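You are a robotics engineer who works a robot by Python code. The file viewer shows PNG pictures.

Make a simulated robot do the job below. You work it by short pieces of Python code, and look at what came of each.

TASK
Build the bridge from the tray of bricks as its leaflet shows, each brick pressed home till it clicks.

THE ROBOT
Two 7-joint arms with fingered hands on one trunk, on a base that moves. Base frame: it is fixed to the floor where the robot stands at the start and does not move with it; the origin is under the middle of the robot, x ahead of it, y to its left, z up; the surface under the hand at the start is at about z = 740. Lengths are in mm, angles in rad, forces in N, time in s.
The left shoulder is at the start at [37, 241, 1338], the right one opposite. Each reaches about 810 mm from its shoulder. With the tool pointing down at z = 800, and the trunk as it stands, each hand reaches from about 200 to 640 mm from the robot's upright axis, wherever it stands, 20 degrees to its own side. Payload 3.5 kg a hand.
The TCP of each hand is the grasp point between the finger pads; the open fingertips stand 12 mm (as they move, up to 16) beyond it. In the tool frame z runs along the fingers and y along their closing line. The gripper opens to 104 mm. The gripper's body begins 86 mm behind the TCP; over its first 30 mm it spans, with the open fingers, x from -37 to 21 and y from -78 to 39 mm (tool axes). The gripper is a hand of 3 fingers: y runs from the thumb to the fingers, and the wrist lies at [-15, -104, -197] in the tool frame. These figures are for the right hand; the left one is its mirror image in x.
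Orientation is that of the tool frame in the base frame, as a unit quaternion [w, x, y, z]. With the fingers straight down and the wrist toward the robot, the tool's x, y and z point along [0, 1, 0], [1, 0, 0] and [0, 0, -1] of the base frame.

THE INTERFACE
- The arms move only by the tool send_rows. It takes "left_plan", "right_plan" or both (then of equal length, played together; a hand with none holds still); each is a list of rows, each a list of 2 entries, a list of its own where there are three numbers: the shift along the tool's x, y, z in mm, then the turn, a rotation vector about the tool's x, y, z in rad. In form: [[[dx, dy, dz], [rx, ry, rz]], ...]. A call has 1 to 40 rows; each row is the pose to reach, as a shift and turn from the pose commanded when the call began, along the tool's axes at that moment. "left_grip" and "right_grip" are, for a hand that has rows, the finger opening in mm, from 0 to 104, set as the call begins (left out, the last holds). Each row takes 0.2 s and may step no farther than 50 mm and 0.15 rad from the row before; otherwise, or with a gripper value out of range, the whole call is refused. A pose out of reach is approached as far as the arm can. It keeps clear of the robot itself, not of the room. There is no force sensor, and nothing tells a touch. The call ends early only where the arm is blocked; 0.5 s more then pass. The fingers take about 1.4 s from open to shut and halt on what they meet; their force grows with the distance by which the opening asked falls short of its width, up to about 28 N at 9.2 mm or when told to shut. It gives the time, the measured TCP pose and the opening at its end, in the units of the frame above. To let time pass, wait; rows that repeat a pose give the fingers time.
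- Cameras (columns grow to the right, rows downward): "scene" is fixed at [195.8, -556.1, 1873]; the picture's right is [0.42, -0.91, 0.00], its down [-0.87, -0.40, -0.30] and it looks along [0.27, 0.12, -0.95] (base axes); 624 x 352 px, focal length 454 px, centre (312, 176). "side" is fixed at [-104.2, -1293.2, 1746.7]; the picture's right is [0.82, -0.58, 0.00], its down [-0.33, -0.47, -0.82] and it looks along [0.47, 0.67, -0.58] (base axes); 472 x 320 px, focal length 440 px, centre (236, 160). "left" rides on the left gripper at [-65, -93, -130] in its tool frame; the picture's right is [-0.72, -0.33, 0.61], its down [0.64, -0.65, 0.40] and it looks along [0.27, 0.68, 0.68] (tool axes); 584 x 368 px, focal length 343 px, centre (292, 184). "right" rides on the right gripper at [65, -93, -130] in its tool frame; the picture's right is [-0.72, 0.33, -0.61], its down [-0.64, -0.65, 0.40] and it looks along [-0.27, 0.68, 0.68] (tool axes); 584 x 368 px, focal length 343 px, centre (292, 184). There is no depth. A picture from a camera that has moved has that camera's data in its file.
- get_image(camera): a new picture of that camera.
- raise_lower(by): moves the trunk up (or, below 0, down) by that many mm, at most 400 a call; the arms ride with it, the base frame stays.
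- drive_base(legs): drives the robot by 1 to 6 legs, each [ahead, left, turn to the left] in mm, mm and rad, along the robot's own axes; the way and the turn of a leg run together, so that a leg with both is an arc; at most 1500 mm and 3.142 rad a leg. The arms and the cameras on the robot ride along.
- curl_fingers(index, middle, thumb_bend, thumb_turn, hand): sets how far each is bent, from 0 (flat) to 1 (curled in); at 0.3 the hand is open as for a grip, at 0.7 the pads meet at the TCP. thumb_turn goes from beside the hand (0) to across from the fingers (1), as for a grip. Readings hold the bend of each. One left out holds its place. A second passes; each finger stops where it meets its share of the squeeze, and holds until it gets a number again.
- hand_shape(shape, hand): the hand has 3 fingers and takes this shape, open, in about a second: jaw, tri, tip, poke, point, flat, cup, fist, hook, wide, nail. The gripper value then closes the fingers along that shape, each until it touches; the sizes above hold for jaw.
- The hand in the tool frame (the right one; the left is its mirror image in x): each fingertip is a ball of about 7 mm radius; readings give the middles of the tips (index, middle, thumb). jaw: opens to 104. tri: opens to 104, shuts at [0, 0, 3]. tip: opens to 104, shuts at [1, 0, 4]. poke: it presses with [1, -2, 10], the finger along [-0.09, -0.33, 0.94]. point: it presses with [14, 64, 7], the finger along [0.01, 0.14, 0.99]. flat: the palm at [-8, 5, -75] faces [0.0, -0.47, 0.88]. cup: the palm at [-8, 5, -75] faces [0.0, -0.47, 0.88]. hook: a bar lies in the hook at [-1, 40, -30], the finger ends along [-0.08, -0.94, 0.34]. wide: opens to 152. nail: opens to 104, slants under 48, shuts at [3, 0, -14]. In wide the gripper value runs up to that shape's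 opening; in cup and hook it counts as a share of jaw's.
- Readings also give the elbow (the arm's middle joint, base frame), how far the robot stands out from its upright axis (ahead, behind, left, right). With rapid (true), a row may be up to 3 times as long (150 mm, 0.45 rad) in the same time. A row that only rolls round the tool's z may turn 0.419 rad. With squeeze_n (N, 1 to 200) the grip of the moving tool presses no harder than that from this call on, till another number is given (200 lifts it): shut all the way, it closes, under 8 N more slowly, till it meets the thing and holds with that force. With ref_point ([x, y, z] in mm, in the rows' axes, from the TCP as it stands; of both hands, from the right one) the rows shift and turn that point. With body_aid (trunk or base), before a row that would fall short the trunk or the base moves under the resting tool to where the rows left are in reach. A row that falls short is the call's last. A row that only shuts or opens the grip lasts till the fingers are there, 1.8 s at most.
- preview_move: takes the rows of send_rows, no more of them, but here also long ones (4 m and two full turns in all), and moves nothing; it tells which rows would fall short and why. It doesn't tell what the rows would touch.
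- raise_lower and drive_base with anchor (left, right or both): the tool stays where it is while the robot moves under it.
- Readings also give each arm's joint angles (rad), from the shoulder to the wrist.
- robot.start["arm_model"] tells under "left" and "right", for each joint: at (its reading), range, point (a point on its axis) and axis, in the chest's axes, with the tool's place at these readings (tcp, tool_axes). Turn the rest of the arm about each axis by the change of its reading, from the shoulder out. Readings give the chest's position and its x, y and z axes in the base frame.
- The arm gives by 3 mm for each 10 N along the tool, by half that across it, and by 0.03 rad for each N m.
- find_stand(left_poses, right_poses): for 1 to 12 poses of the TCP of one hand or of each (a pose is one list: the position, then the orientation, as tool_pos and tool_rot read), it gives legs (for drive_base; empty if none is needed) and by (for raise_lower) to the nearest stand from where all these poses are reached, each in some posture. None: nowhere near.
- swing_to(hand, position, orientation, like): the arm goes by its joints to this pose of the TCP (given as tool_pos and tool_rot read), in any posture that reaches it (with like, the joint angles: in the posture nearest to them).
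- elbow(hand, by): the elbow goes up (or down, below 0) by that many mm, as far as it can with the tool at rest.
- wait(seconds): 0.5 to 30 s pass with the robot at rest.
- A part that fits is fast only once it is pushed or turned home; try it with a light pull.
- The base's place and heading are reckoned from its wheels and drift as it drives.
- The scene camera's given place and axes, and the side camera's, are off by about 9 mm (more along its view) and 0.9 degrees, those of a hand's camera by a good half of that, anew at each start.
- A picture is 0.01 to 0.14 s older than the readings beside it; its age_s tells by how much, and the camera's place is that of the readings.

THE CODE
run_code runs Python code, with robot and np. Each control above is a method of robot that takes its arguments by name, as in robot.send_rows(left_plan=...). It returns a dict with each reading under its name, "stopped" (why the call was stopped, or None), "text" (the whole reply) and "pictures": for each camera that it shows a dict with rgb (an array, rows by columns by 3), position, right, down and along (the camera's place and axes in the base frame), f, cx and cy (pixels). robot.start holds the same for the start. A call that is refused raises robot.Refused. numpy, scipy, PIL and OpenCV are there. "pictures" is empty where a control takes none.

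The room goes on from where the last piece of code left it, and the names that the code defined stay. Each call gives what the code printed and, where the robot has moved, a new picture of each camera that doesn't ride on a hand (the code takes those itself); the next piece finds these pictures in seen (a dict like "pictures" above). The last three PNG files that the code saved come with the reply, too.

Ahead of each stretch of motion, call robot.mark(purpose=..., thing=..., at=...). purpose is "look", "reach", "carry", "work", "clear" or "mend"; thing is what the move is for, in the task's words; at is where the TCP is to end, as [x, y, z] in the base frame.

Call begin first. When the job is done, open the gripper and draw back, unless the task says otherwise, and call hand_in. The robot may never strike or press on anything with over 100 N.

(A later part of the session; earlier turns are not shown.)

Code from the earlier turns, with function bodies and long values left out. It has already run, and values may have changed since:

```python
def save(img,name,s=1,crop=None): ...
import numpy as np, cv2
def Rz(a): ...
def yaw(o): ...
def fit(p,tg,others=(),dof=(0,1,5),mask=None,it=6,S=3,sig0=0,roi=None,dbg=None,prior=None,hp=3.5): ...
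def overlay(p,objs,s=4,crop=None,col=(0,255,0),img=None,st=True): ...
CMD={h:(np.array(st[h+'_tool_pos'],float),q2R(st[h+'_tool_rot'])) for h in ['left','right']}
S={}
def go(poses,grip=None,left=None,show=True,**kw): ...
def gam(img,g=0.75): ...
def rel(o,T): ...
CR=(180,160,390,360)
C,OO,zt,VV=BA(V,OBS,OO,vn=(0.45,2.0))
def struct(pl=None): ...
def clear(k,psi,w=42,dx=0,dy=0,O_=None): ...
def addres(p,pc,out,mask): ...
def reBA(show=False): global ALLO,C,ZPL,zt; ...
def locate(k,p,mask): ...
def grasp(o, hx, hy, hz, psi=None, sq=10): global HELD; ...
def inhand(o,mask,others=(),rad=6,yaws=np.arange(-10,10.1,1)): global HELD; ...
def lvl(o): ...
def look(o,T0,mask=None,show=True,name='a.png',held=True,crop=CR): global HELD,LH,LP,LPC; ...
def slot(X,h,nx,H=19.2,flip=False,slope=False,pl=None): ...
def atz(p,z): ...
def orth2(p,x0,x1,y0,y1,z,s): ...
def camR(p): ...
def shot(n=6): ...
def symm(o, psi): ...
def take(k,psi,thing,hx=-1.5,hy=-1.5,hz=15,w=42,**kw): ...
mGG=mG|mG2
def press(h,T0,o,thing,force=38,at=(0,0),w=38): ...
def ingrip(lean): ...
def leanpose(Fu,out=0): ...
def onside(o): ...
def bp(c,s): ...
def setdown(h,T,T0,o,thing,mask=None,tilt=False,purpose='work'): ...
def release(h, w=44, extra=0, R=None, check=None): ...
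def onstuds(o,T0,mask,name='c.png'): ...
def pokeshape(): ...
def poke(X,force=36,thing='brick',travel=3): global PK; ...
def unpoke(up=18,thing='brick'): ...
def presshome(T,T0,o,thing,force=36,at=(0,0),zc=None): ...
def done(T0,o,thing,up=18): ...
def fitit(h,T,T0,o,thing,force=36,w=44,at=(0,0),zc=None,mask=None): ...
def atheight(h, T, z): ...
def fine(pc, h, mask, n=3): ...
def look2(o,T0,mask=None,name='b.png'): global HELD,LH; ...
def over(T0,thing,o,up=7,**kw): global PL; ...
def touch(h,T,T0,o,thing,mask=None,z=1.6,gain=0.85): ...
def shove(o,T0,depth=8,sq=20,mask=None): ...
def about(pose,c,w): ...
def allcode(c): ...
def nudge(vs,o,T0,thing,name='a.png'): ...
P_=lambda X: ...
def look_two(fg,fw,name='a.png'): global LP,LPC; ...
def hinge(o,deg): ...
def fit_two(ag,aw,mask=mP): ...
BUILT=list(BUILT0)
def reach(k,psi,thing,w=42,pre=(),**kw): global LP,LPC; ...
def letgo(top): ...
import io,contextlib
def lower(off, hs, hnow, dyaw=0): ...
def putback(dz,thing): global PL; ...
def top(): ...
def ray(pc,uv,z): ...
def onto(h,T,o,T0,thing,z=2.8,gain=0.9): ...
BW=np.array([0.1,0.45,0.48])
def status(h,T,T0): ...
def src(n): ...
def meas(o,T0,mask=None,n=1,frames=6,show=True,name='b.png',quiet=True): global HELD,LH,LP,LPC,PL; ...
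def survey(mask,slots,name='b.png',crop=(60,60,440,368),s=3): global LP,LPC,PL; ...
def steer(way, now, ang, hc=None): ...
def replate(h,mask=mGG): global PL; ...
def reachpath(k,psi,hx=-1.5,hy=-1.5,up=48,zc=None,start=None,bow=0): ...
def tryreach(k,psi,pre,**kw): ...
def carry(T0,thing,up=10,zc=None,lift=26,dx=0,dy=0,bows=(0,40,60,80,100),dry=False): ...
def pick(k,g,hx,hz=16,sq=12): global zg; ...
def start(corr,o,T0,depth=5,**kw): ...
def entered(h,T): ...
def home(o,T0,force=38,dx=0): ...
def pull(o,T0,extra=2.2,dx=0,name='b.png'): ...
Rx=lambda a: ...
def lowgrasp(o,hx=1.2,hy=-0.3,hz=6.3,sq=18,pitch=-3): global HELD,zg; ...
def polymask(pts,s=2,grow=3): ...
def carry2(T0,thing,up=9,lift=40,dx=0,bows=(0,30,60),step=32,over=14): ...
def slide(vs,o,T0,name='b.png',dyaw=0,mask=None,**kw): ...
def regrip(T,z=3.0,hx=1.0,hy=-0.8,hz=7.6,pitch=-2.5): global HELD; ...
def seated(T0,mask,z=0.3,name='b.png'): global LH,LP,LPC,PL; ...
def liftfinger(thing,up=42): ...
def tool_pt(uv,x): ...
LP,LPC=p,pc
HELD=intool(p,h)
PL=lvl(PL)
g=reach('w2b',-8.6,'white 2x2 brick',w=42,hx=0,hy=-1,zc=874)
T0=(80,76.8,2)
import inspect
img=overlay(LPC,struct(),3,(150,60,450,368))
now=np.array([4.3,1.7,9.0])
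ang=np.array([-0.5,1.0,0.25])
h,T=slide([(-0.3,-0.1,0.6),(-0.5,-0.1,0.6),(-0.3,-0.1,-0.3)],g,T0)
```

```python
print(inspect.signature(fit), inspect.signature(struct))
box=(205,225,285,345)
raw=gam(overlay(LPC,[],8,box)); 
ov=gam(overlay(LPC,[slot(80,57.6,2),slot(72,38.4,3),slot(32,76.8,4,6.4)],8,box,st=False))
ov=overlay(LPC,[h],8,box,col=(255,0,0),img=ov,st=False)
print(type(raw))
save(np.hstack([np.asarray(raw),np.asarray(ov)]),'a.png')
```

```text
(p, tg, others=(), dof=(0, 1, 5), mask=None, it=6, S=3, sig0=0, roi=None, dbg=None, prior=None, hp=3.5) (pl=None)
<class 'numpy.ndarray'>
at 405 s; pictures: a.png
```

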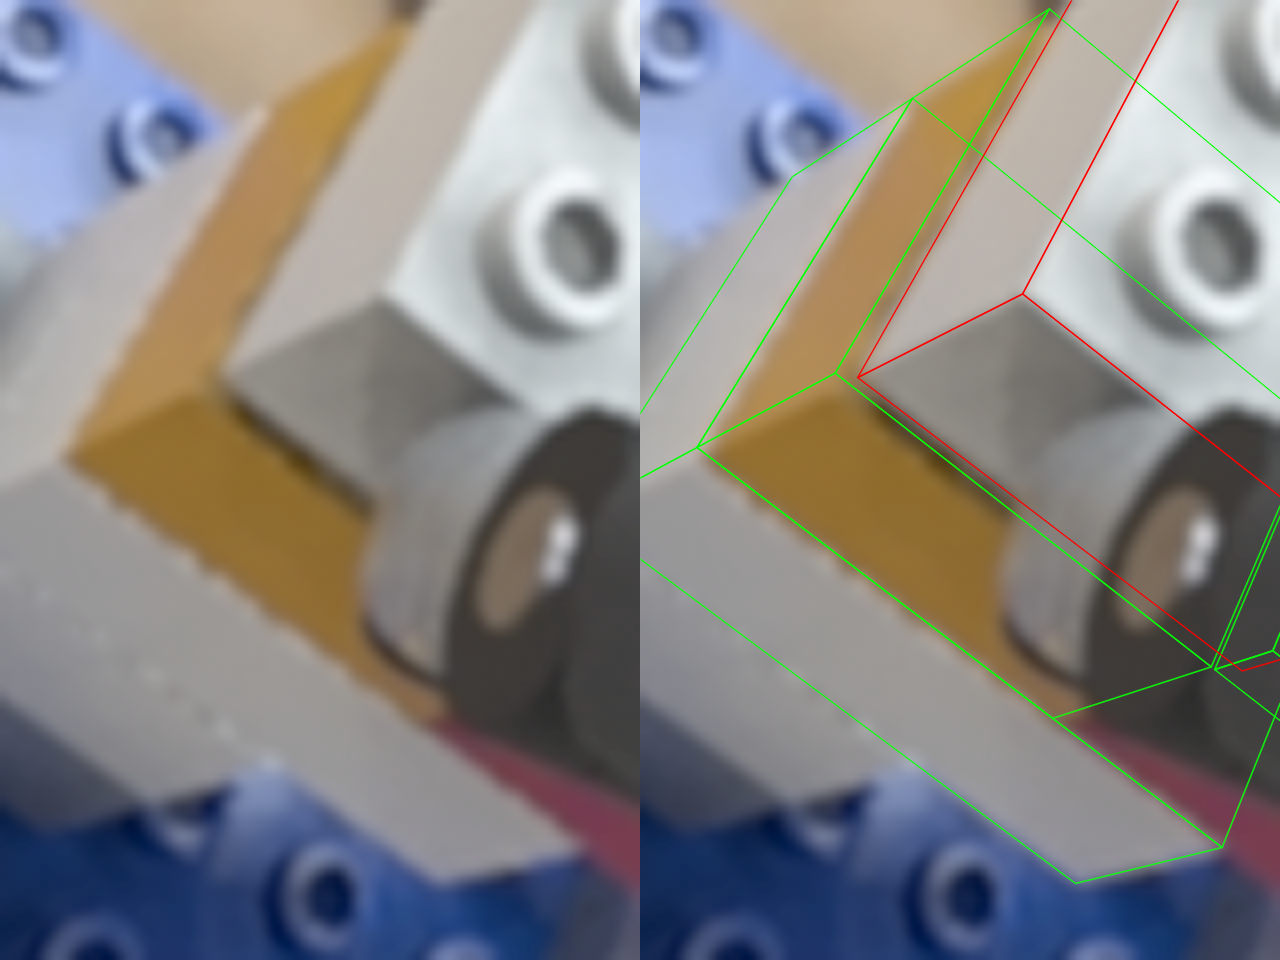

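```python
def local(h,T0,sl,mask=None,dofs=((0,1,5),(0,1,2,5)),pl=None):
    mask=mGG if mask is None else mask
    for base,nm in ((PL,'free'),(dict(lvl(PL)),'level')):
        for dof in dofs:
            tg=[slot(*s,pl=base) for s in sl]; oth=[h,base]+[slot(*s,pl=base) for s in BUILT if s not in sl]
            with contextlib.redirect_stdout(io.StringIO()):
                r=fit(LPC,tg,oth,mask=mask,dof=dof,it=8,sig0=1.0)
            o=r['o']; s0=sl[0]
            T=slot(*T0,pl=base); Rr=o['R']@tg[0]['R'].T; T=dict(T); T['t']=o['t']+Rr@(T['t']-tg[0]['t']); T['R']=Rr@T['R']
            print(nm,dof,'q',round(r['q'],2),rel(h,T),'at4.1',rel(atheight(h,T,4.1),T)[0][:2],'at0',rel(atheight(h,T,0),T)[0][:2])
local(h,T0,[(80,57.6,2),(72,38.4,3),(40,57.6,3),(32,76.8,4,6.4)])
local(h,T0,[(80,57.6,2),(72,38.4,3),(40,57.6,3)])
```

```text
free (0, 1, 5) q 0.59 (array([0.41, 0.97, 3.95]), array([-0.87, -0.13,  0.68])) at4.1 [0.48 1.08] at0 [-1.46 -1.98]
free (0, 1, 2, 5) q 0.63 (array([1.15, 1.78, 5.74]), array([-0.87, -0.14,  0.55])) at4.1 [0.37 0.55] at0 [-1.57 -2.51]
level (0, 1, 5) q 0.61 (array([0.47, 0.49, 3.62]), array([0.07, 0.1 , 0.27])) at4.1 [0.7  0.84] at0 [-1.26 -2.12]
level (0, 1, 2, 5) q 0.64 (array([0.87, 0.96, 4.65]), array([0.07, 0.1 , 0.18])) at4.1 [0.61 0.56] at0 [-1.35 -2.39]
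free (0, 1, 5) q 0.79 (array([0.53, 0.92, 3.95]), array([-0.87, -0.14,  0.06])) at4.1 [0.61 1.04] at0 [-1.36 -2.01]
free (0, 1, 2, 5) q 0.78 (array([0.24, 0.46, 2.84]), array([-0.87, -0.14,  0.18])) at4.1 [0.84 1.4 ] at0 [-1.12 -1.65]
level (0, 1, 5) q 0.76 (array([0.61, 0.49, 3.62]), array([0.07, 0.1 , 0.07])) at4.1 [0.84 0.84] at0 [-1.12 -2.11]
level (0, 1, 2, 5) q 0.76 (array([ 0.21, -0.11,  2.24]), array([ 0.07,  0.1 , -0.03])) at4.1 [1.11 1.23] at0 [-0.86 -1.71]
at 405 s; pictures: none, as the robot has not moved
```

```python
h,T=start((0.2,-0.1),g,T0); status(h,T,T0)
local(h,T0,[(80,57.6,2),(72,38.4,3),(40,57.6,3)],dofs=((0,1,5),))
print(entered(h,T))
```

```text
t 406.2 stop None p [ 368.8 -343.   848.1] err [ 0.1 -0.5  3.8] rot err(mrad) [-6.6 -6.9  1.4] psi -12.18 w 26.4 tips [[6.1, 19.0, 3.8], [-11.6, 18.8, 3.4], [-0.2, -22.3, 3.3]]
q 0.9 0.57 rel (array([-0.12,  0.85,  2.77]), array([-0.55,  1.39,  1.12])) at0 [-1.44 -1.25] | level plate q 0.52 (array([-0.17, -0.37,  2.26]), array([0.51, 1.49, 0.87])) at0 [-1.25 -2.02]
hand z 848.01 in hand [-0.52 -2.57 15.52] err tool [ 0.5 -1.5 -3.7] plate [ 344.2 -418.9  746.7] 75.63 [-0.002   0.0184]
hand step [ 0.25  0.64 -2.96] plate step [-0.1   0.81 -1.51] at0 was [-1.9  -1.84] at 4.1 [0.52 1.86]
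kin 1.73 at0 [-1.44 -1.25  0.  ] at4.1 [0.52 1.86 4.1 ] plate tilt [-0.002   0.0184]
free (0, 1, 5) q 0.78 (array([0.3 , 0.65, 2.78]), array([-0.54,  1.38,  0.4 ])) at4.1 [0.94 1.64] at0 [-1.06 -1.44]
level (0, 1, 5) q 0.74 (array([0.41, 0.27, 2.62]), array([0.52, 1.49, 0.36])) at4.1 [1.13 1.34] at0 [-0.86 -1.62]
True
at 407 s; pictures: scene, side, a.png
```

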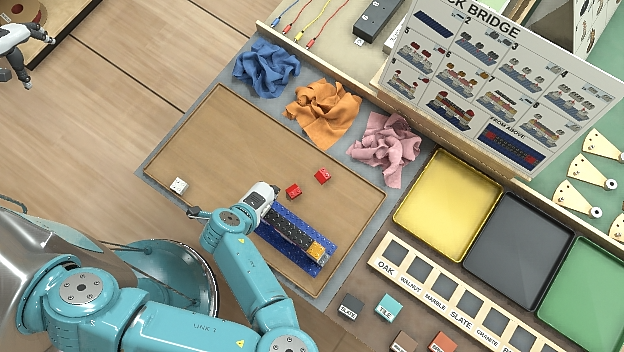

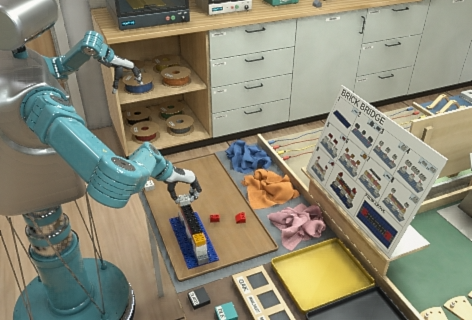

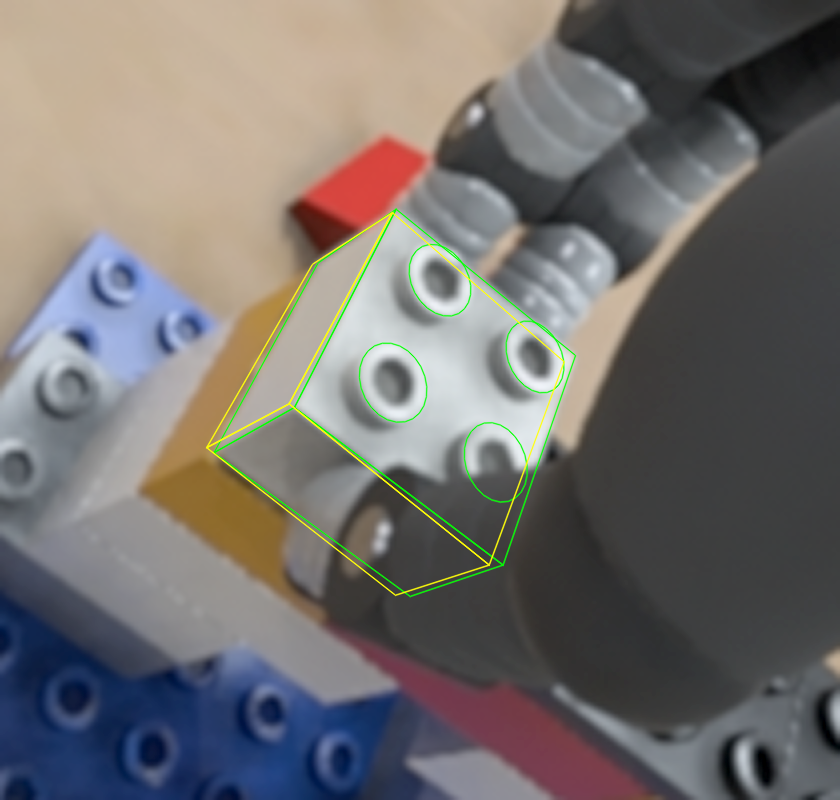

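```python
h,T=home(g,T0); status(h,T,T0)
local(h,T0,[(80,57.6,2),(72,38.4,3),(40,57.6,3)],dofs=((0,1,5),))
```

```text
t 407.8 stop None p [ 369.5 -341.   843.6] err [ 1.2  1.4 11. ] rot err(mrad) [ -4.4 -12.9   5.7] psi -11.93 w 23.0 tips [[6.6, 18.0, 3.4], [-11.9, 18.2, 3.6], [-0.2, -22.3, 3.3]]
q 0.92 0.55 rel (array([-0.19,  1.1 ,  0.04]), array([-1.33, -0.04,  1.48])) at0 [-0.21  1.07] | level plate q 0.43 (array([-0.28, -0.76, -1.99]), array([-0.05,  0.27,  1.42])) at0 [0.67 0.73]
hand z 844.89 in hand [-0.67 -2.87 14.43] err tool [  1.5  -0.4 -12.3] plate [ 344.1 -418.4  747.6] 75.22 [-0.0056  0.0223]
hand step [ 0.88 -0.51 -3.13] plate step [0.52 0.28 0.96] at0 was [-1.44 -1.25] at 4.1 [1.74 4.27]
kin -1.4 at0 [-0.21  1.07  0.  ] at4.1 [1.74 4.27 4.1 ] plate tilt [-0.0056  0.0223]
free (0, 1, 5) q 0.83 (array([0.34, 0.85, 0.05]), array([-1.33, -0.04,  0.72])) at4.1 [2.31 3.98] at0 [0.32 0.81]
level (0, 1, 5) q 0.8 (array([ 0.37,  0.37, -0.4 ]), array([-0.05,  0.27,  0.59])) at4.1 [2.56 3.7 ] at0 [0.56 0.67]
at 408 s; pictures: scene, side, b.png
```

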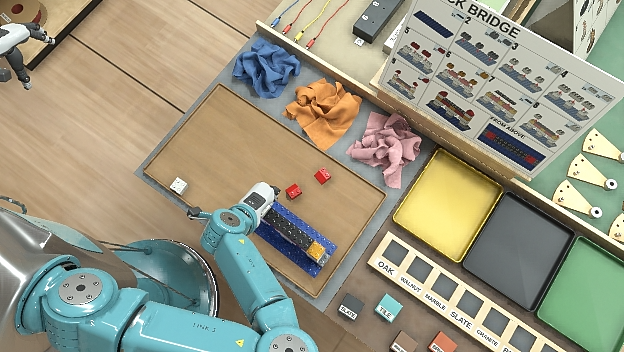

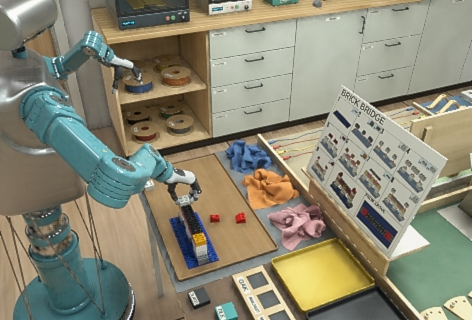

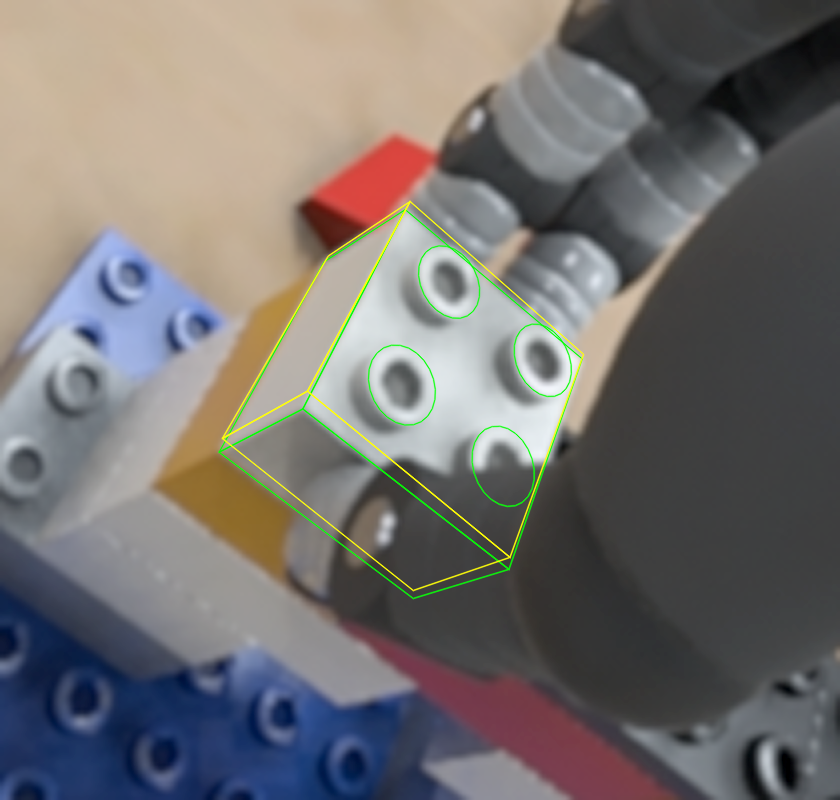

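```python
h,T,lf=pull(g,T0)
local(h,T0,[(80,57.6,2),(72,38.4,3),(40,57.6,3)],dofs=((0,1,2,5),))
```

```text
t 409.0 stop None p [ 368.3 -340.5  850.5] err [-0.6  2.1  1.6] rot err(mrad) [-3.1 -1.6  5.8] psi -11.93 w 24.1 tips [[6.6, 18.0, 3.4], [-11.8, 17.7, 4.4], [-0.5, -22.3, 3.3]]
q 0.9 0.54 rel (array([-0.07,  1.47,  0.63]), array([-1.27, -0.01,  1.32])) at0 [-0.37  1.  ] | level plate q 0.52 (array([-0.62,  0.49,  0.89]), array([-0.12, -0.52,  1.15])) at0 [-1.04 -0.15]
hand z 848.45 in hand [-0.   -3.19 15.92] err tool [ 1.4 -1.2  0.5] plate [ 344.1 -416.4  748. ] 74.96 [0.0087 0.0203]
replate q 0.54 [ 344.  -416.4  748.1] 74.92 [0.008  0.0206] (array([-0.12,  1.48,  0.63]), array([-1.3 , -0.05,  1.35])) at0 [-0.42  1.01  0.  ]
plate lifted here 1.0
free (0, 1, 2, 5) q 0.78 (array([ 0.17,  0.69, -0.54]), array([-1.3 , -0.06,  0.54])) at4.1 [2.44 4.15] at0 [0.44 1.09]
level (0, 1, 2, 5) q 0.76 (array([-0.12,  0.08, -1.09]), array([-0.12, -0.52,  0.61])) at4.1 [2.32 3.78] at0 [0.39 0.86]
at 409 s; pictures: scene, side, b.png
```

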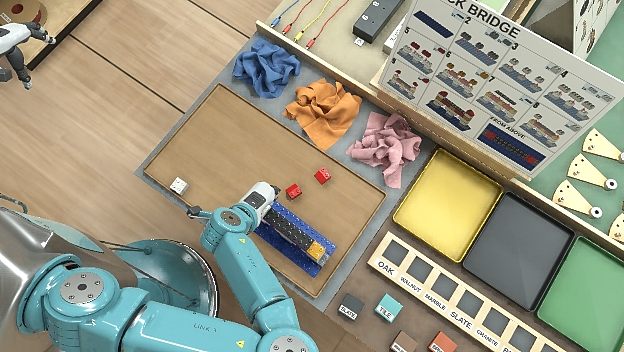

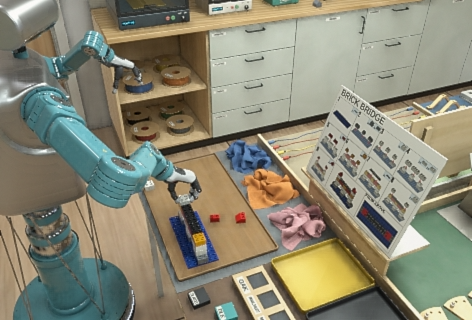

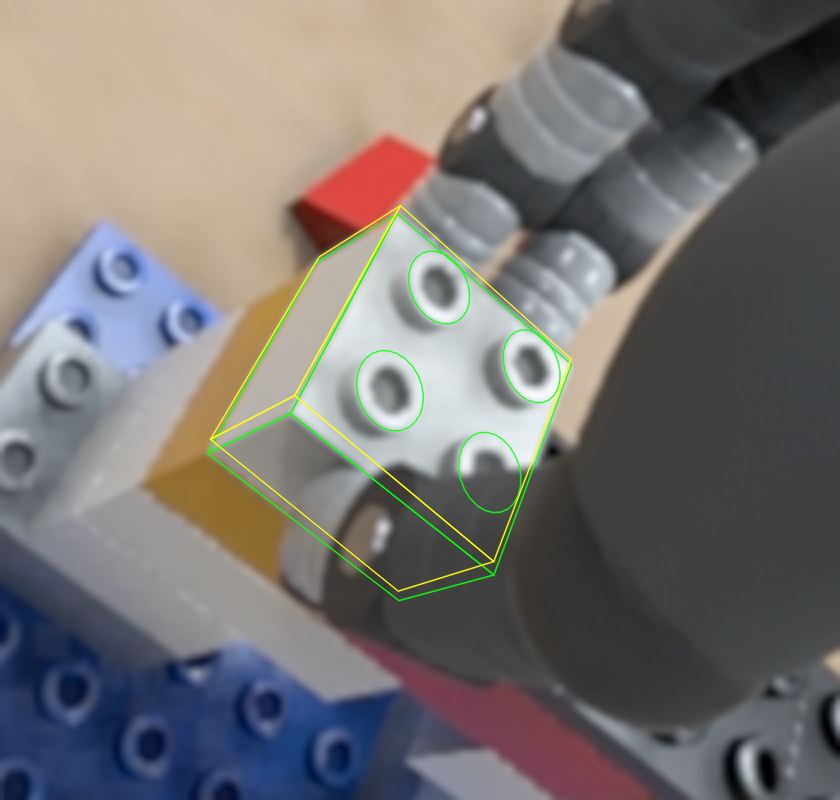

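```python
print({k:(v['t'].round(1),round(yaw(v),1)) for k,v in OO.items()})
```

```text
{'sL': (array([ 448.4, -377.5,  747.7]), np.float64(58.7)), 'sR': (array([ 517.7, -431. ,  747.7]), np.float64(150.2)), 'w2e': (array([ 342.4, -102.8,  747.7]), np.float64(79.1))}
at 409 s; pictures: none, as the robot has not moved
```

```python
OO['w2e']['t']=np.array([345.,-104.,zt])
BUILT.append(T0)
print(top())
pre=letgo(top())
for psi in (79,-11):
    for bow in (0,40,70):
        print(psi,bow,tryreach('w2e',psi,pre,hx=0,hy=-1,bow=bow,zc=878)[:300])
im=seen['scene']['rgb']
from PIL import Image
Image.fromarray(im[150:230,130:230]).resize((1000,800),Image.BICUBIC).save('a.png')
```

```text
854.2908600875862
79 0 every row is in reach
right fingertips at the last pose, as now bent (base frame): [[341.0, -84.0, 757.0], [358.0, -87.0, 758.0], [339.0, -125.0, 759.0]]
79 40 every row is in reach
right fingertips at the last pose, as now bent (base frame): [[341.0, -84.0, 757.0], [358.0, -87.0, 758.0], [339.0, -125.0, 759.0]]
79 70 every row is in reach
right fingertips at the last pose, as now bent (base frame): [[341.0, -84.0, 757.0], [358.0, -87.0, 758.0], [339.0, -125.0, 759.0]]
-11 0 right hand would fall short: row 6, 7, 8, 9, 10 (row 6: joint 4 at its end (1 is at the shoulder); short by 35.0 mm and 0.0 rad; another posture of the arm reaches the last pose; with body_aid the robot looks for a place from which the rows are in reach)
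right fingertips at the last pose, as now ben
-11 40 every row is in reach
right fingertips at the last pose, as now bent (base frame): [[363.0, -101.0, 758.0], [360.0, -118.0, 758.0], [322.0, -99.0, 758.0]]
-11 70 every row is in reach
right fingertips at the last pose, as now bent (base frame): [[363.0, -101.0, 758.0], [360.0, -118.0, 758.0], [322.0, -99.0, 758.0]]
at 409 s; pictures: scene, side, a.png
```

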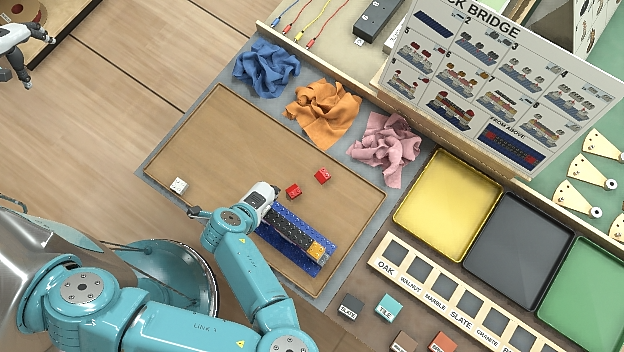

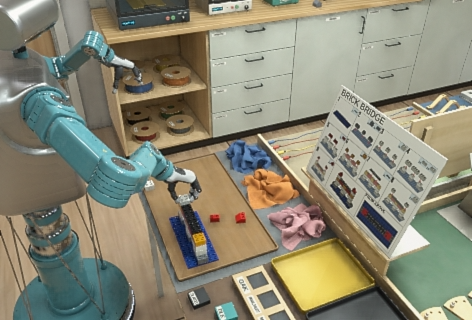

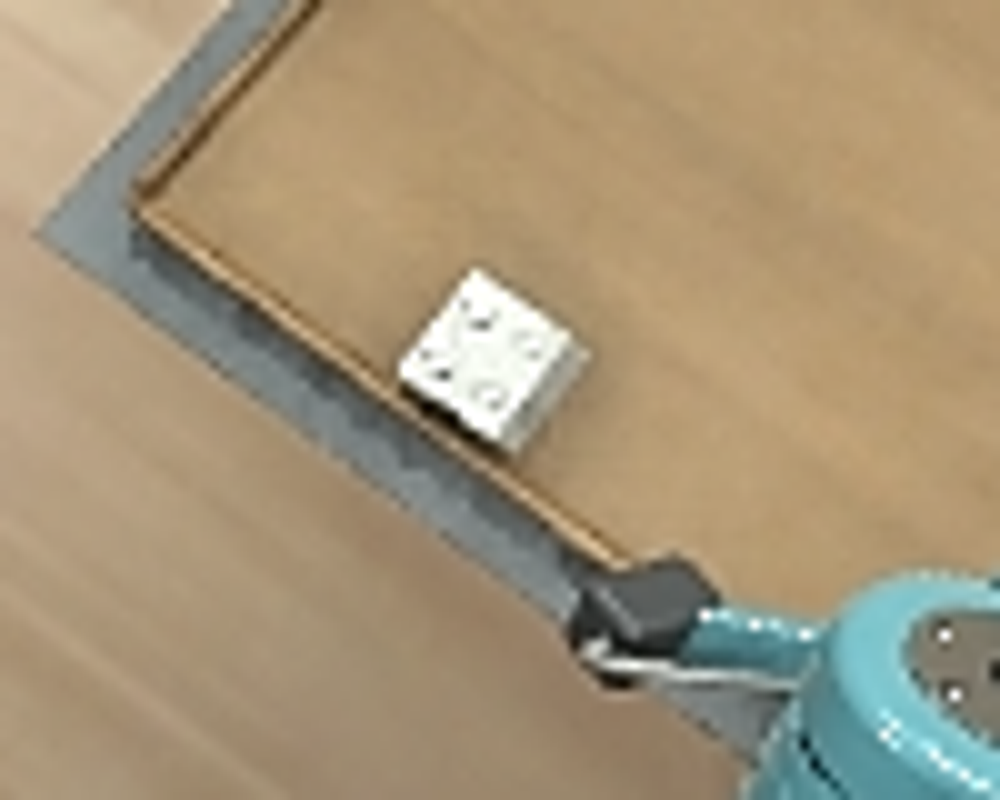

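```python
putback(1.5,'white 2x2 brick')
g=reach('w2e',79,'white 2x2 brick',w=44,hx=0,hy=-1,pre=letgo(top()),bow=10,zc=876)
g=symm(g,79)
save(gam(overlay(LPC,[g],2)),'a.png')
```

```text
t 409.5 stop None p [ 370.1 -341.8  849.6] err [1.2 0.8 2.2] rot err(mrad) [-3.1 -1.6  4.3] psi -12.02 w 24.1 tips [[6.6, 18.0, 3.4], [-11.8, 17.7, 4.4], [-0.5, -22.3, 3.3]]
 t 414.6 stop None p [ 341.8 -102.2  794.7] err [-3.4  0.8 -1. ] rot err(mrad) [-6.2 -1.4 -0.4] psi 78.98 w 42.7 tips [[6.6, 29.3, 4.6], [-11.0, 28.6, 4.5], [0.1, -29.3, 3.5]]
w2e hough 0.43 (np.float64(2.0), np.float64(-3.3), -0.5, 2) q 0.82 [ 346.7 -107.6  748. ] 79.5
w2e hough 0.45 (np.float64(2.0), np.float64(-3.3), -0.5, 2) q 0.82 [ 346.7 -107.6  748. ] 79.5
at 415 s; pictures: scene, side, a.png
```

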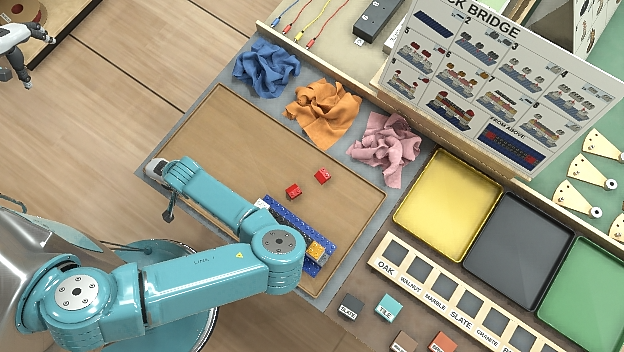

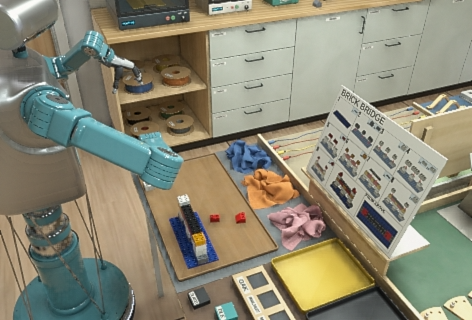

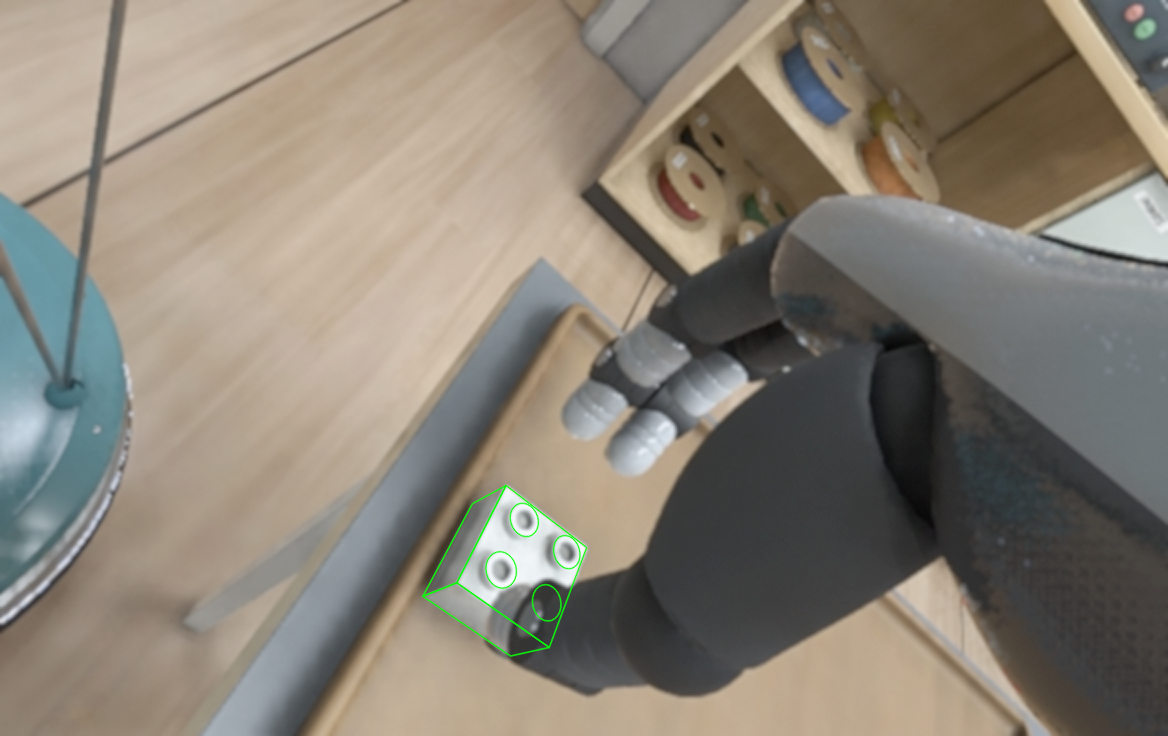

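```python
print(yaw(g))
pick('w2e',g,0.3,hz=16)
```

```text
169.5049102336469
 t 415.7 stop None p [ 349.5 -108.3  763.8] err [-1.7  0.3 -0.1] rot err(mrad) [-6.2 -1.4 -2.1] psi 79.44 w 42.7 tips [[6.6, 29.3, 4.6], [-11.0, 28.6, 4.5], [0.1, -29.3, 3.5]]
 t 417.2 stop None p [ 349.5 -108.5  763.8] err [-1.7  0.1 -0.1] rot err(mrad) [-6.2 -1.4 -2.1] psi 79.44 w 25.5 tips [[5.7, 19.3, 3.9], [-11.1, 19.8, 4.1], [0.1, -21.5, 3.5]]
held hough 0.4 (np.float64(-0.3), np.float64(1.6), 0.0, 3) q 0.85 [ 0.94 -1.27 16.52] [-0.   0.1 -0.9] sd 3.0
hand over tray 16.54527624947923
at 417 s; pictures: scene, side, a.png
```

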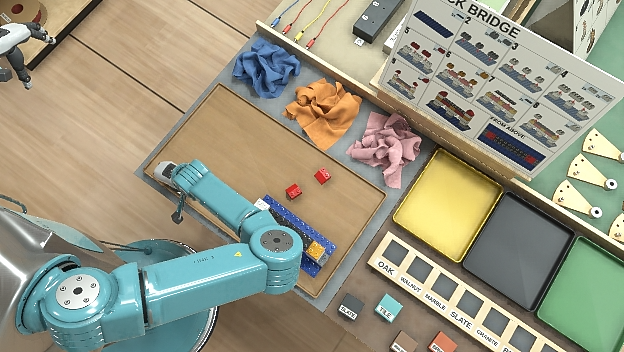

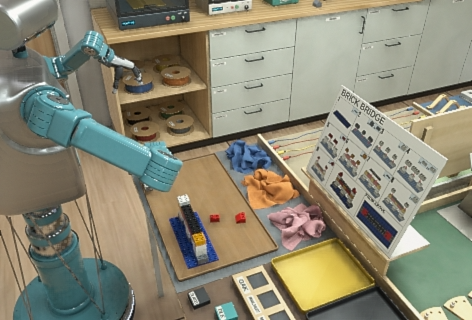

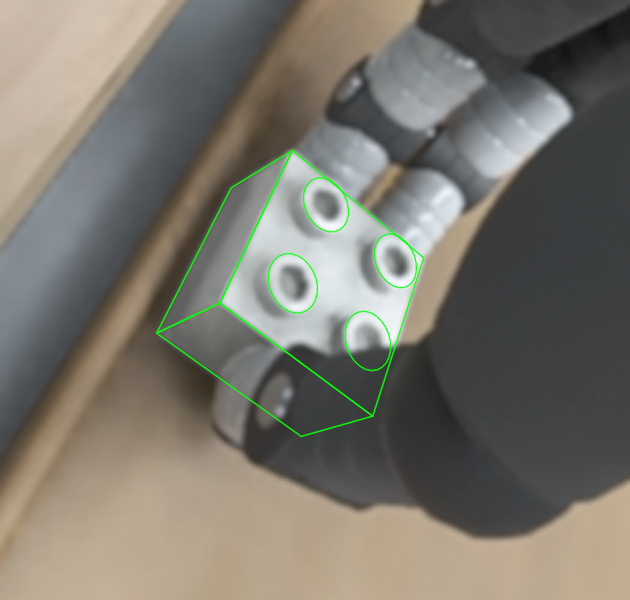

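```python
T0=(-80,76.8,2); BIAS=BW
path=carry(T0,'white 2x2 brick',up=9,dx=-3,dry=True)
def clear(path,hc=None,n=8):
    # least gap between the held brick / fingertips and the built bridge, along the path
    hc=HELD[0] if hc is None else hc; Rp=Rz(yaw(PL)); out=[]; pts=[CMD['right']]+list(path)
    for i in range(len(pts)-1):
        m=1e9
        for u in np.linspace(0,1,n):
            p=pts[i][0]*(1-u)+pts[i+1][0]*u; R=pts[i+1][1]; q=Rp.T@(p+R@hc-np.r_[PL['t'][:2],zt+6.4])
            for s in BUILT:
                H=s[3] if len(s)>3 else 19.2
                d=np.array([max(abs(q[0]-s[0])-s[2]*8-20,0),max(abs(q[1])-16-34,0),max(q[2]-(s[1]+H+4.2),0)]); m=min(m,np.linalg.norm(d))
        out.append(round(m,1))
    return out
print([p.round(0).tolist() for p,R in path]); print(clear(path))
```

```text
bow 0 zc 879.8132537732548 rows 16
[[351.0, -112.0, 795.0], [350.0, -121.0, 813.0], [349.0, -137.0, 830.0], [348.0, -157.0, 845.0], [346.0, -182.0, 858.0], [344.0, -209.0, 868.0], [342.0, -237.0, 875.0], [340.0, -265.0, 879.0], [338.0, -292.0, 880.0], [336.0, -324.0, 880.0], [333.0, -362.0, 880.0], [330.0, -401.0, 879.0], [328.0, -438.0, 879.0], [325.0, -469.0, 878.0], [324.0, -491.0, 877.0], [323.0, -498.0, 856.0]]
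[np.float64(164.4), np.float64(156.4), np.float64(144.2), np.float64(129.5), np.float64(110.7), np.float64(84.0), np.float64(56.5), np.float64(30.1), np.float64(9.4), np.float64(9.0), np.float64(8.8), np.float64(8.8), np.float64(20.9), np.float64(20.2), np.float64(19.2), np.float64(0.0)]
at 417 s; pictures: scene, side
```

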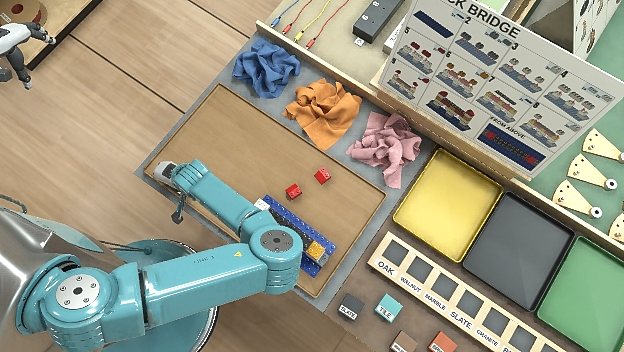

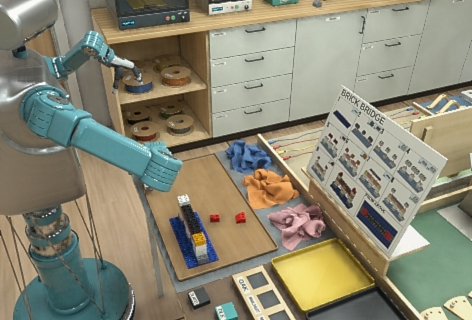

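```python
carry(T0,'white 2x2 brick',up=9.5,dx=-3,zc=883)
h,T=meas(g,T0); status(h,T,T0)
local(h,T0,[(-80,57.6,2),(-72,38.4,3),(-40,57.6,3),(-32,76.8,4,6.4)])
```

```text
bow 0 zc 883 rows 16
 t 420.9 stop None p [ 322.6 -497.3  856.8] err [-0.8  0.5 -0.1] rot err(mrad) [-5.6  0.8  2.2] psi -15.85 w 25.3 tips [[7.3, 18.2, 4.0], [-9.1, 20.3, 3.7], [0.1, -21.5, 3.5]]
q 0.89 0.67 rel (array([-1.79,  6.03, 11.26]), array([ 0.84,  0.42, -1.84])) at0 [-7.91 -1.97] | level plate q 0.66 (array([-1.76,  5.65, 10.95]), array([ 1.26,  0.38, -1.75])) at0 [-7.66 -2.01]
hand z 857.89 in hand [ 1.72 -2.4  15.66] err tool [ 0.1 -0.4 -1. ] plate [ 345.8 -417.1  747.8] 76.26 [0.0007 0.0073]
kin 10.46 at0 [-7.91 -1.97 -0.  ] at4.1 [-5.68  0.94  4.1 ] plate tilt [0.0007 0.0073]
free (0, 1, 5) q 0.73 (array([-1.68,  5.86, 11.26]), array([ 0.84,  0.42, -1.65])) at4.1 [-5.56  0.77] at0 [-7.78 -2.15]
free (0, 1, 2, 5) q 0.74 (array([-1.59,  6.4 , 12.23]), array([ 0.84,  0.42, -1.61])) at4.1 [-5.98  0.61] at0 [-8.2  -2.31]
level (0, 1, 5) q 0.74 (array([-1.69,  5.76, 11.24]), array([ 1.26,  0.38, -1.63])) at4.1 [-5.53  0.76] at0 [-7.73 -2.12]
level (0, 1, 2, 5) q 0.75 (array([-1.59,  6.34, 12.24]), array([ 1.26,  0.38, -1.6 ])) at4.1 [-5.96  0.63] at0 [-8.17 -2.25]
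at 421 s; pictures: scene, side, b.png
```

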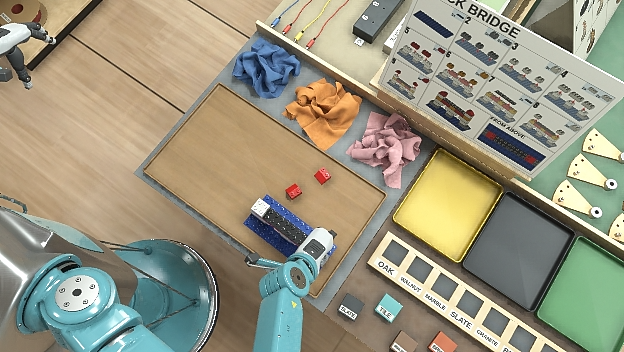

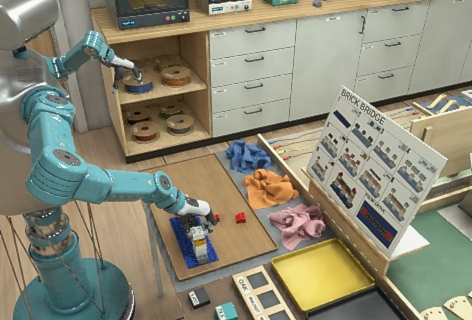

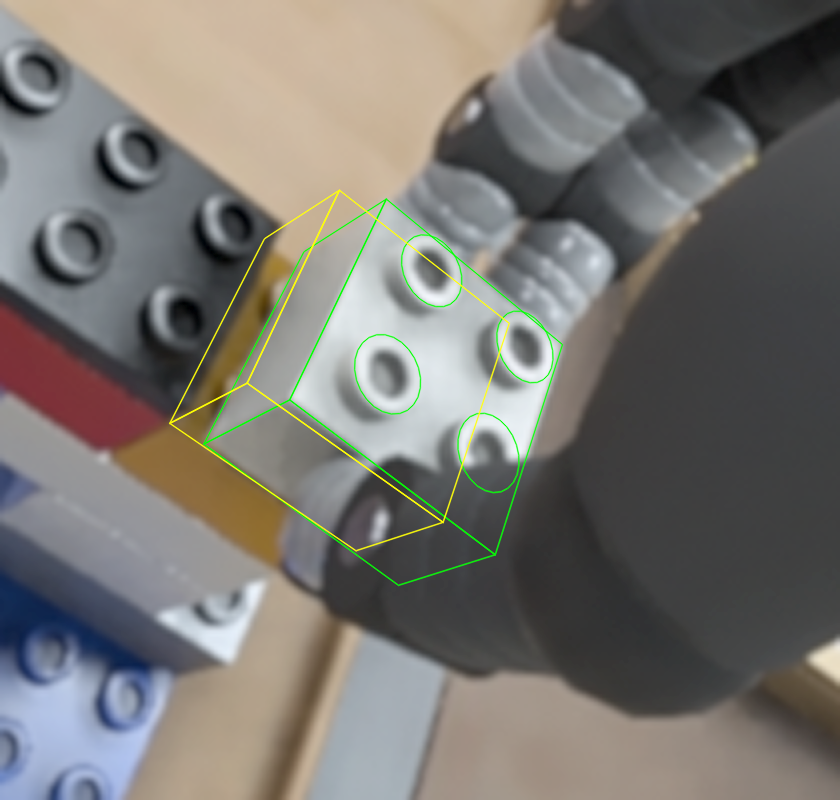

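```python
now=np.array([-1.7,5.9,11.3]); ang=np.array([0.8,0.3,-1.65])
robot.mark(purpose='work',thing='white 2x2 brick',at=(S['p']-Rz(yaw(PL))@now).tolist())
go(steer([(-1.5,2.2,9.0,0,0),(-1.1,0.3,7.0,0,0),(-0.6,0,5.4,0,0),(-0.4,0,4.6,0,0)],now,ang))
h,T=meas(g,T0); status(h,T,T0)
local(h,T0,[(-80,57.6,2),(-72,38.4,3),(-40,57.6,3),(-32,76.8,4,6.4)])
```

```text
t 421.9 stop None p [ 328.  -498.1  851.1] err [-1.3 -0.2  0.9] rot err(mrad) [0.6 1.6 1.8] psi -14.22 w 25.3 tips [[7.3, 18.2, 4.0], [-9.1, 20.3, 3.7], [0.1, -21.5, 3.5]]
q 0.89 0.67 rel (array([-0.26,  0.37,  5.18]), array([-0.08, -0.13, -0.28])) at0 [-2.93 -3.48] | level plate q 0.65 (array([-0.22,  0.02,  4.81]), array([ 0.39, -0.19, -0.18])) at0 [-2.68 -3.49]
hand z 850.52 in hand [ 1.67 -2.27 15.75] err tool [ 0.1 -2.2 -0.3] plate [ 344.2 -416.9  746.5] 76.37 [0.0011 0.0081]
kin 3.09 at0 [-2.93 -3.48  0.  ] at4.1 [-0.82 -0.44  4.1 ] plate tilt [0.0011 0.0081]
free (0, 1, 5) q 0.72 (array([-0.12,  0.26,  5.18]), array([-0.08, -0.12, -0.14])) at4.1 [-0.68 -0.55] at0 [-2.79 -3.6 ]
free (0, 1, 2, 5) q 0.73 (array([-0.05,  0.93,  6.33]), array([-0.08, -0.12, -0.14])) at4.1 [-1.2  -0.73] at0 [-3.31 -3.78]
level (0, 1, 5) q 0.73 (array([-0.12,  0.25,  5.09]), array([ 0.39, -0.19, -0.16])) at4.1 [-0.63 -0.47] at0 [-2.72 -3.47]
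level (0, 1, 2, 5) q 0.73 (array([-0.09,  0.59,  5.82]), array([ 0.39, -0.19, -0.09])) at4.1 [-0.96 -0.67] at0 [-3.05 -3.67]
at 422 s; pictures: scene, side, b.png
```

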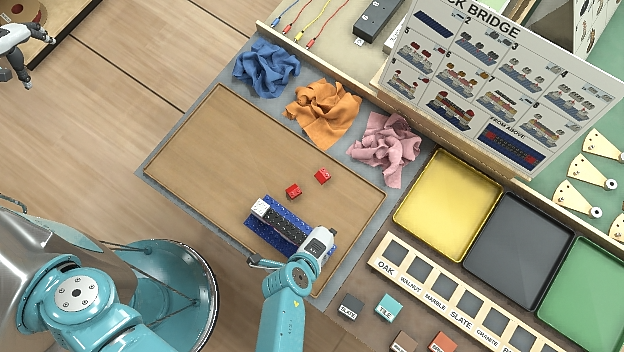

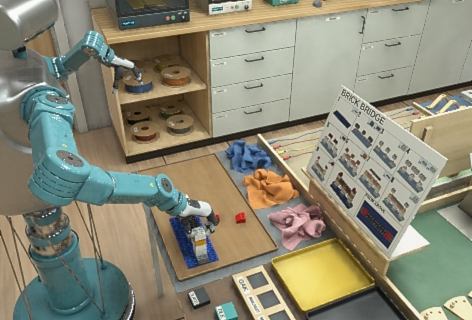

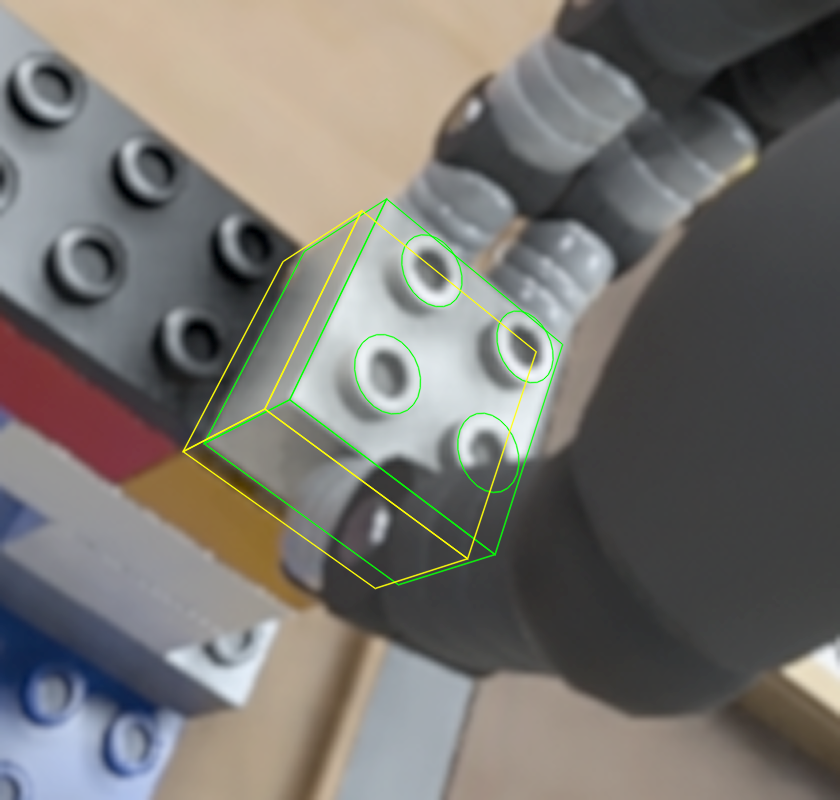

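```python
h,T=start((0.25,-0.1),g,T0,depth=6); status(h,T,T0)
local(h,T0,[(-80,57.6,2),(-72,38.4,3),(-40,57.6,3),(-32,76.8,4,6.4)],dofs=((0,1,5),))
print(entered(h,T))
```

```text
t 422.8 stop None p [ 327.8 -497.6  847.9] err [-1.4  0.1  3.7] rot err(mrad) [-1.3 -2.4  1.8] psi -14.22 w 26.7 tips [[6.5, 19.0, 4.1], [-11.2, 18.8, 3.3], [0.1, -21.5, 3.5]]
q 0.9 0.66 rel (array([-0.7 ,  0.04,  2.51]), array([-0.78,  2.1 , -0.61])) at0 [-2.01 -1.85] | level plate q 0.65 (array([-0.66, -0.22,  2.28]), array([-0.46,  2.08, -0.54])) at0 [-1.84 -1.91]
hand z 848.68 in hand [ 0.47 -2.2  15.12] err tool [ 0.4 -1.5 -4.5] plate [ 345.  -417.4  747.8] 76.14 [0.0003 0.0055]
hand step [ 0.52 -0.54 -1.85] plate step [-0.34 -0.9   1.37] at0 was [-2.93 -3.48] at 4.1 [0.13 1.23]
kin 1.24 at0 [-2.01 -1.85  0.  ] at4.1 [0.13 1.23 4.1 ] plate tilt [0.0003 0.0055]
free (0, 1, 5) q 0.7 (array([-0.6 , -0.06,  2.51]), array([-0.78,  2.1 , -0.53])) at4.1 [0.23 1.14] at0 [-1.91 -1.94]
level (0, 1, 5) q 0.7 (array([-0.61, -0.13,  2.49]), array([-0.46,  2.08, -0.46])) at4.1 [0.22 1.06] at0 [-1.9  -1.98]
True
at 423 s; pictures: scene, side, a.png
```

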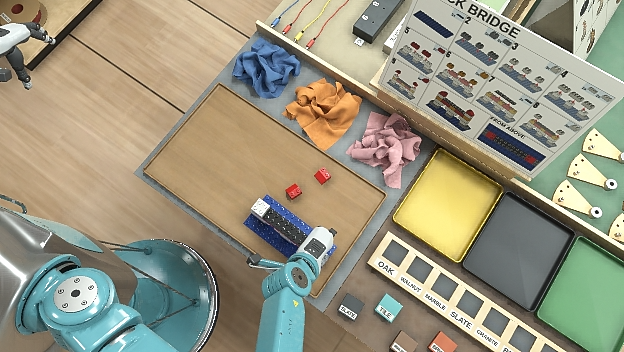

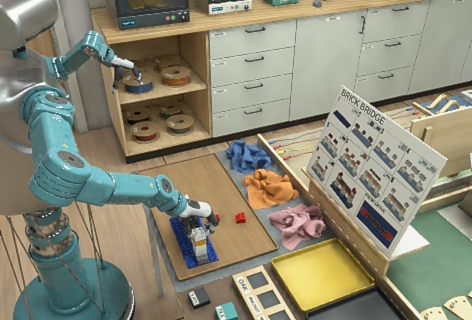

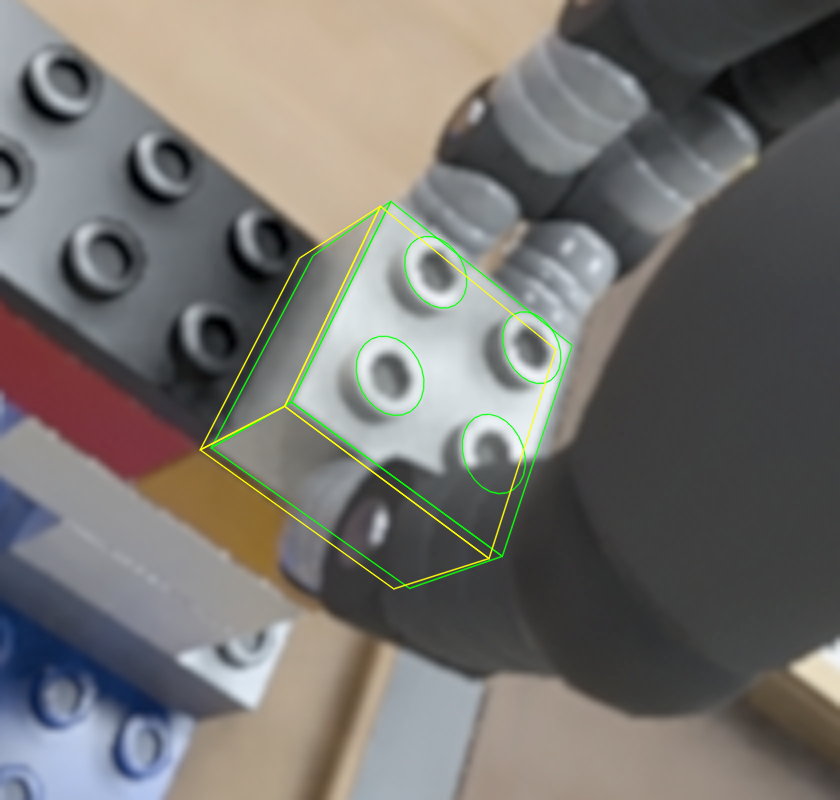

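```python
h,T=home(g,T0); status(h,T,T0)
local(h,T0,[(-80,57.6,2),(-72,38.4,3),(-40,57.6,3),(-32,76.8,4,6.4)],dofs=((0,1,5),))
```

```text
t 423.8 stop None p [ 327.9 -496.4  845.2] err [-0.9  1.2 11.9] rot err(mrad) [-3.2 -6.5  1.8] psi -14.22 w 24.1 tips [[6.1, 17.9, 4.3], [-11.2, 18.8, 3.3], [0.1, -21.5, 3.5]]
q 0.9 0.66 rel (array([0.16, 0.33, 0.22]), array([-0.2 ,  0.23, -0.08])) at0 [0.04 0.16] | level plate q 0.64 (array([0.23, 0.11, 0.06]), array([ 0.22,  0.3 , -0.05])) at0 [0.2  0.07]
hand z 844.7 in hand [ 0.93 -2.8  13.39] err tool [  1.1   0.7 -11.4] plate [ 346.2 -417.6  747.7] 76.17 [-0.0012  0.0073]
hand step [ 0.64 -1.64 -3.97] plate step [ 0.08 -1.21 -0.1 ] at0 was [-2.01 -1.85] at 4.1 [2.24 3.33]
kin -2.73 at0 [0.04 0.16 0.  ] at4.1 [2.24 3.33 4.1 ] plate tilt [-0.0012  0.0073]
free (0, 1, 5) q 0.71 (array([0.23, 0.18, 0.23]), array([-0.2 ,  0.23,  0.09])) at4.1 [2.3  3.18] at0 [0.11 0.  ]
level (0, 1, 5) q 0.71 (array([0.21, 0.35, 0.32]), array([ 0.22,  0.3 , -0.04])) at4.1 [2.24 3.23] at0 [0.04 0.1 ]
at 424 s; pictures: scene, side, b.png
```

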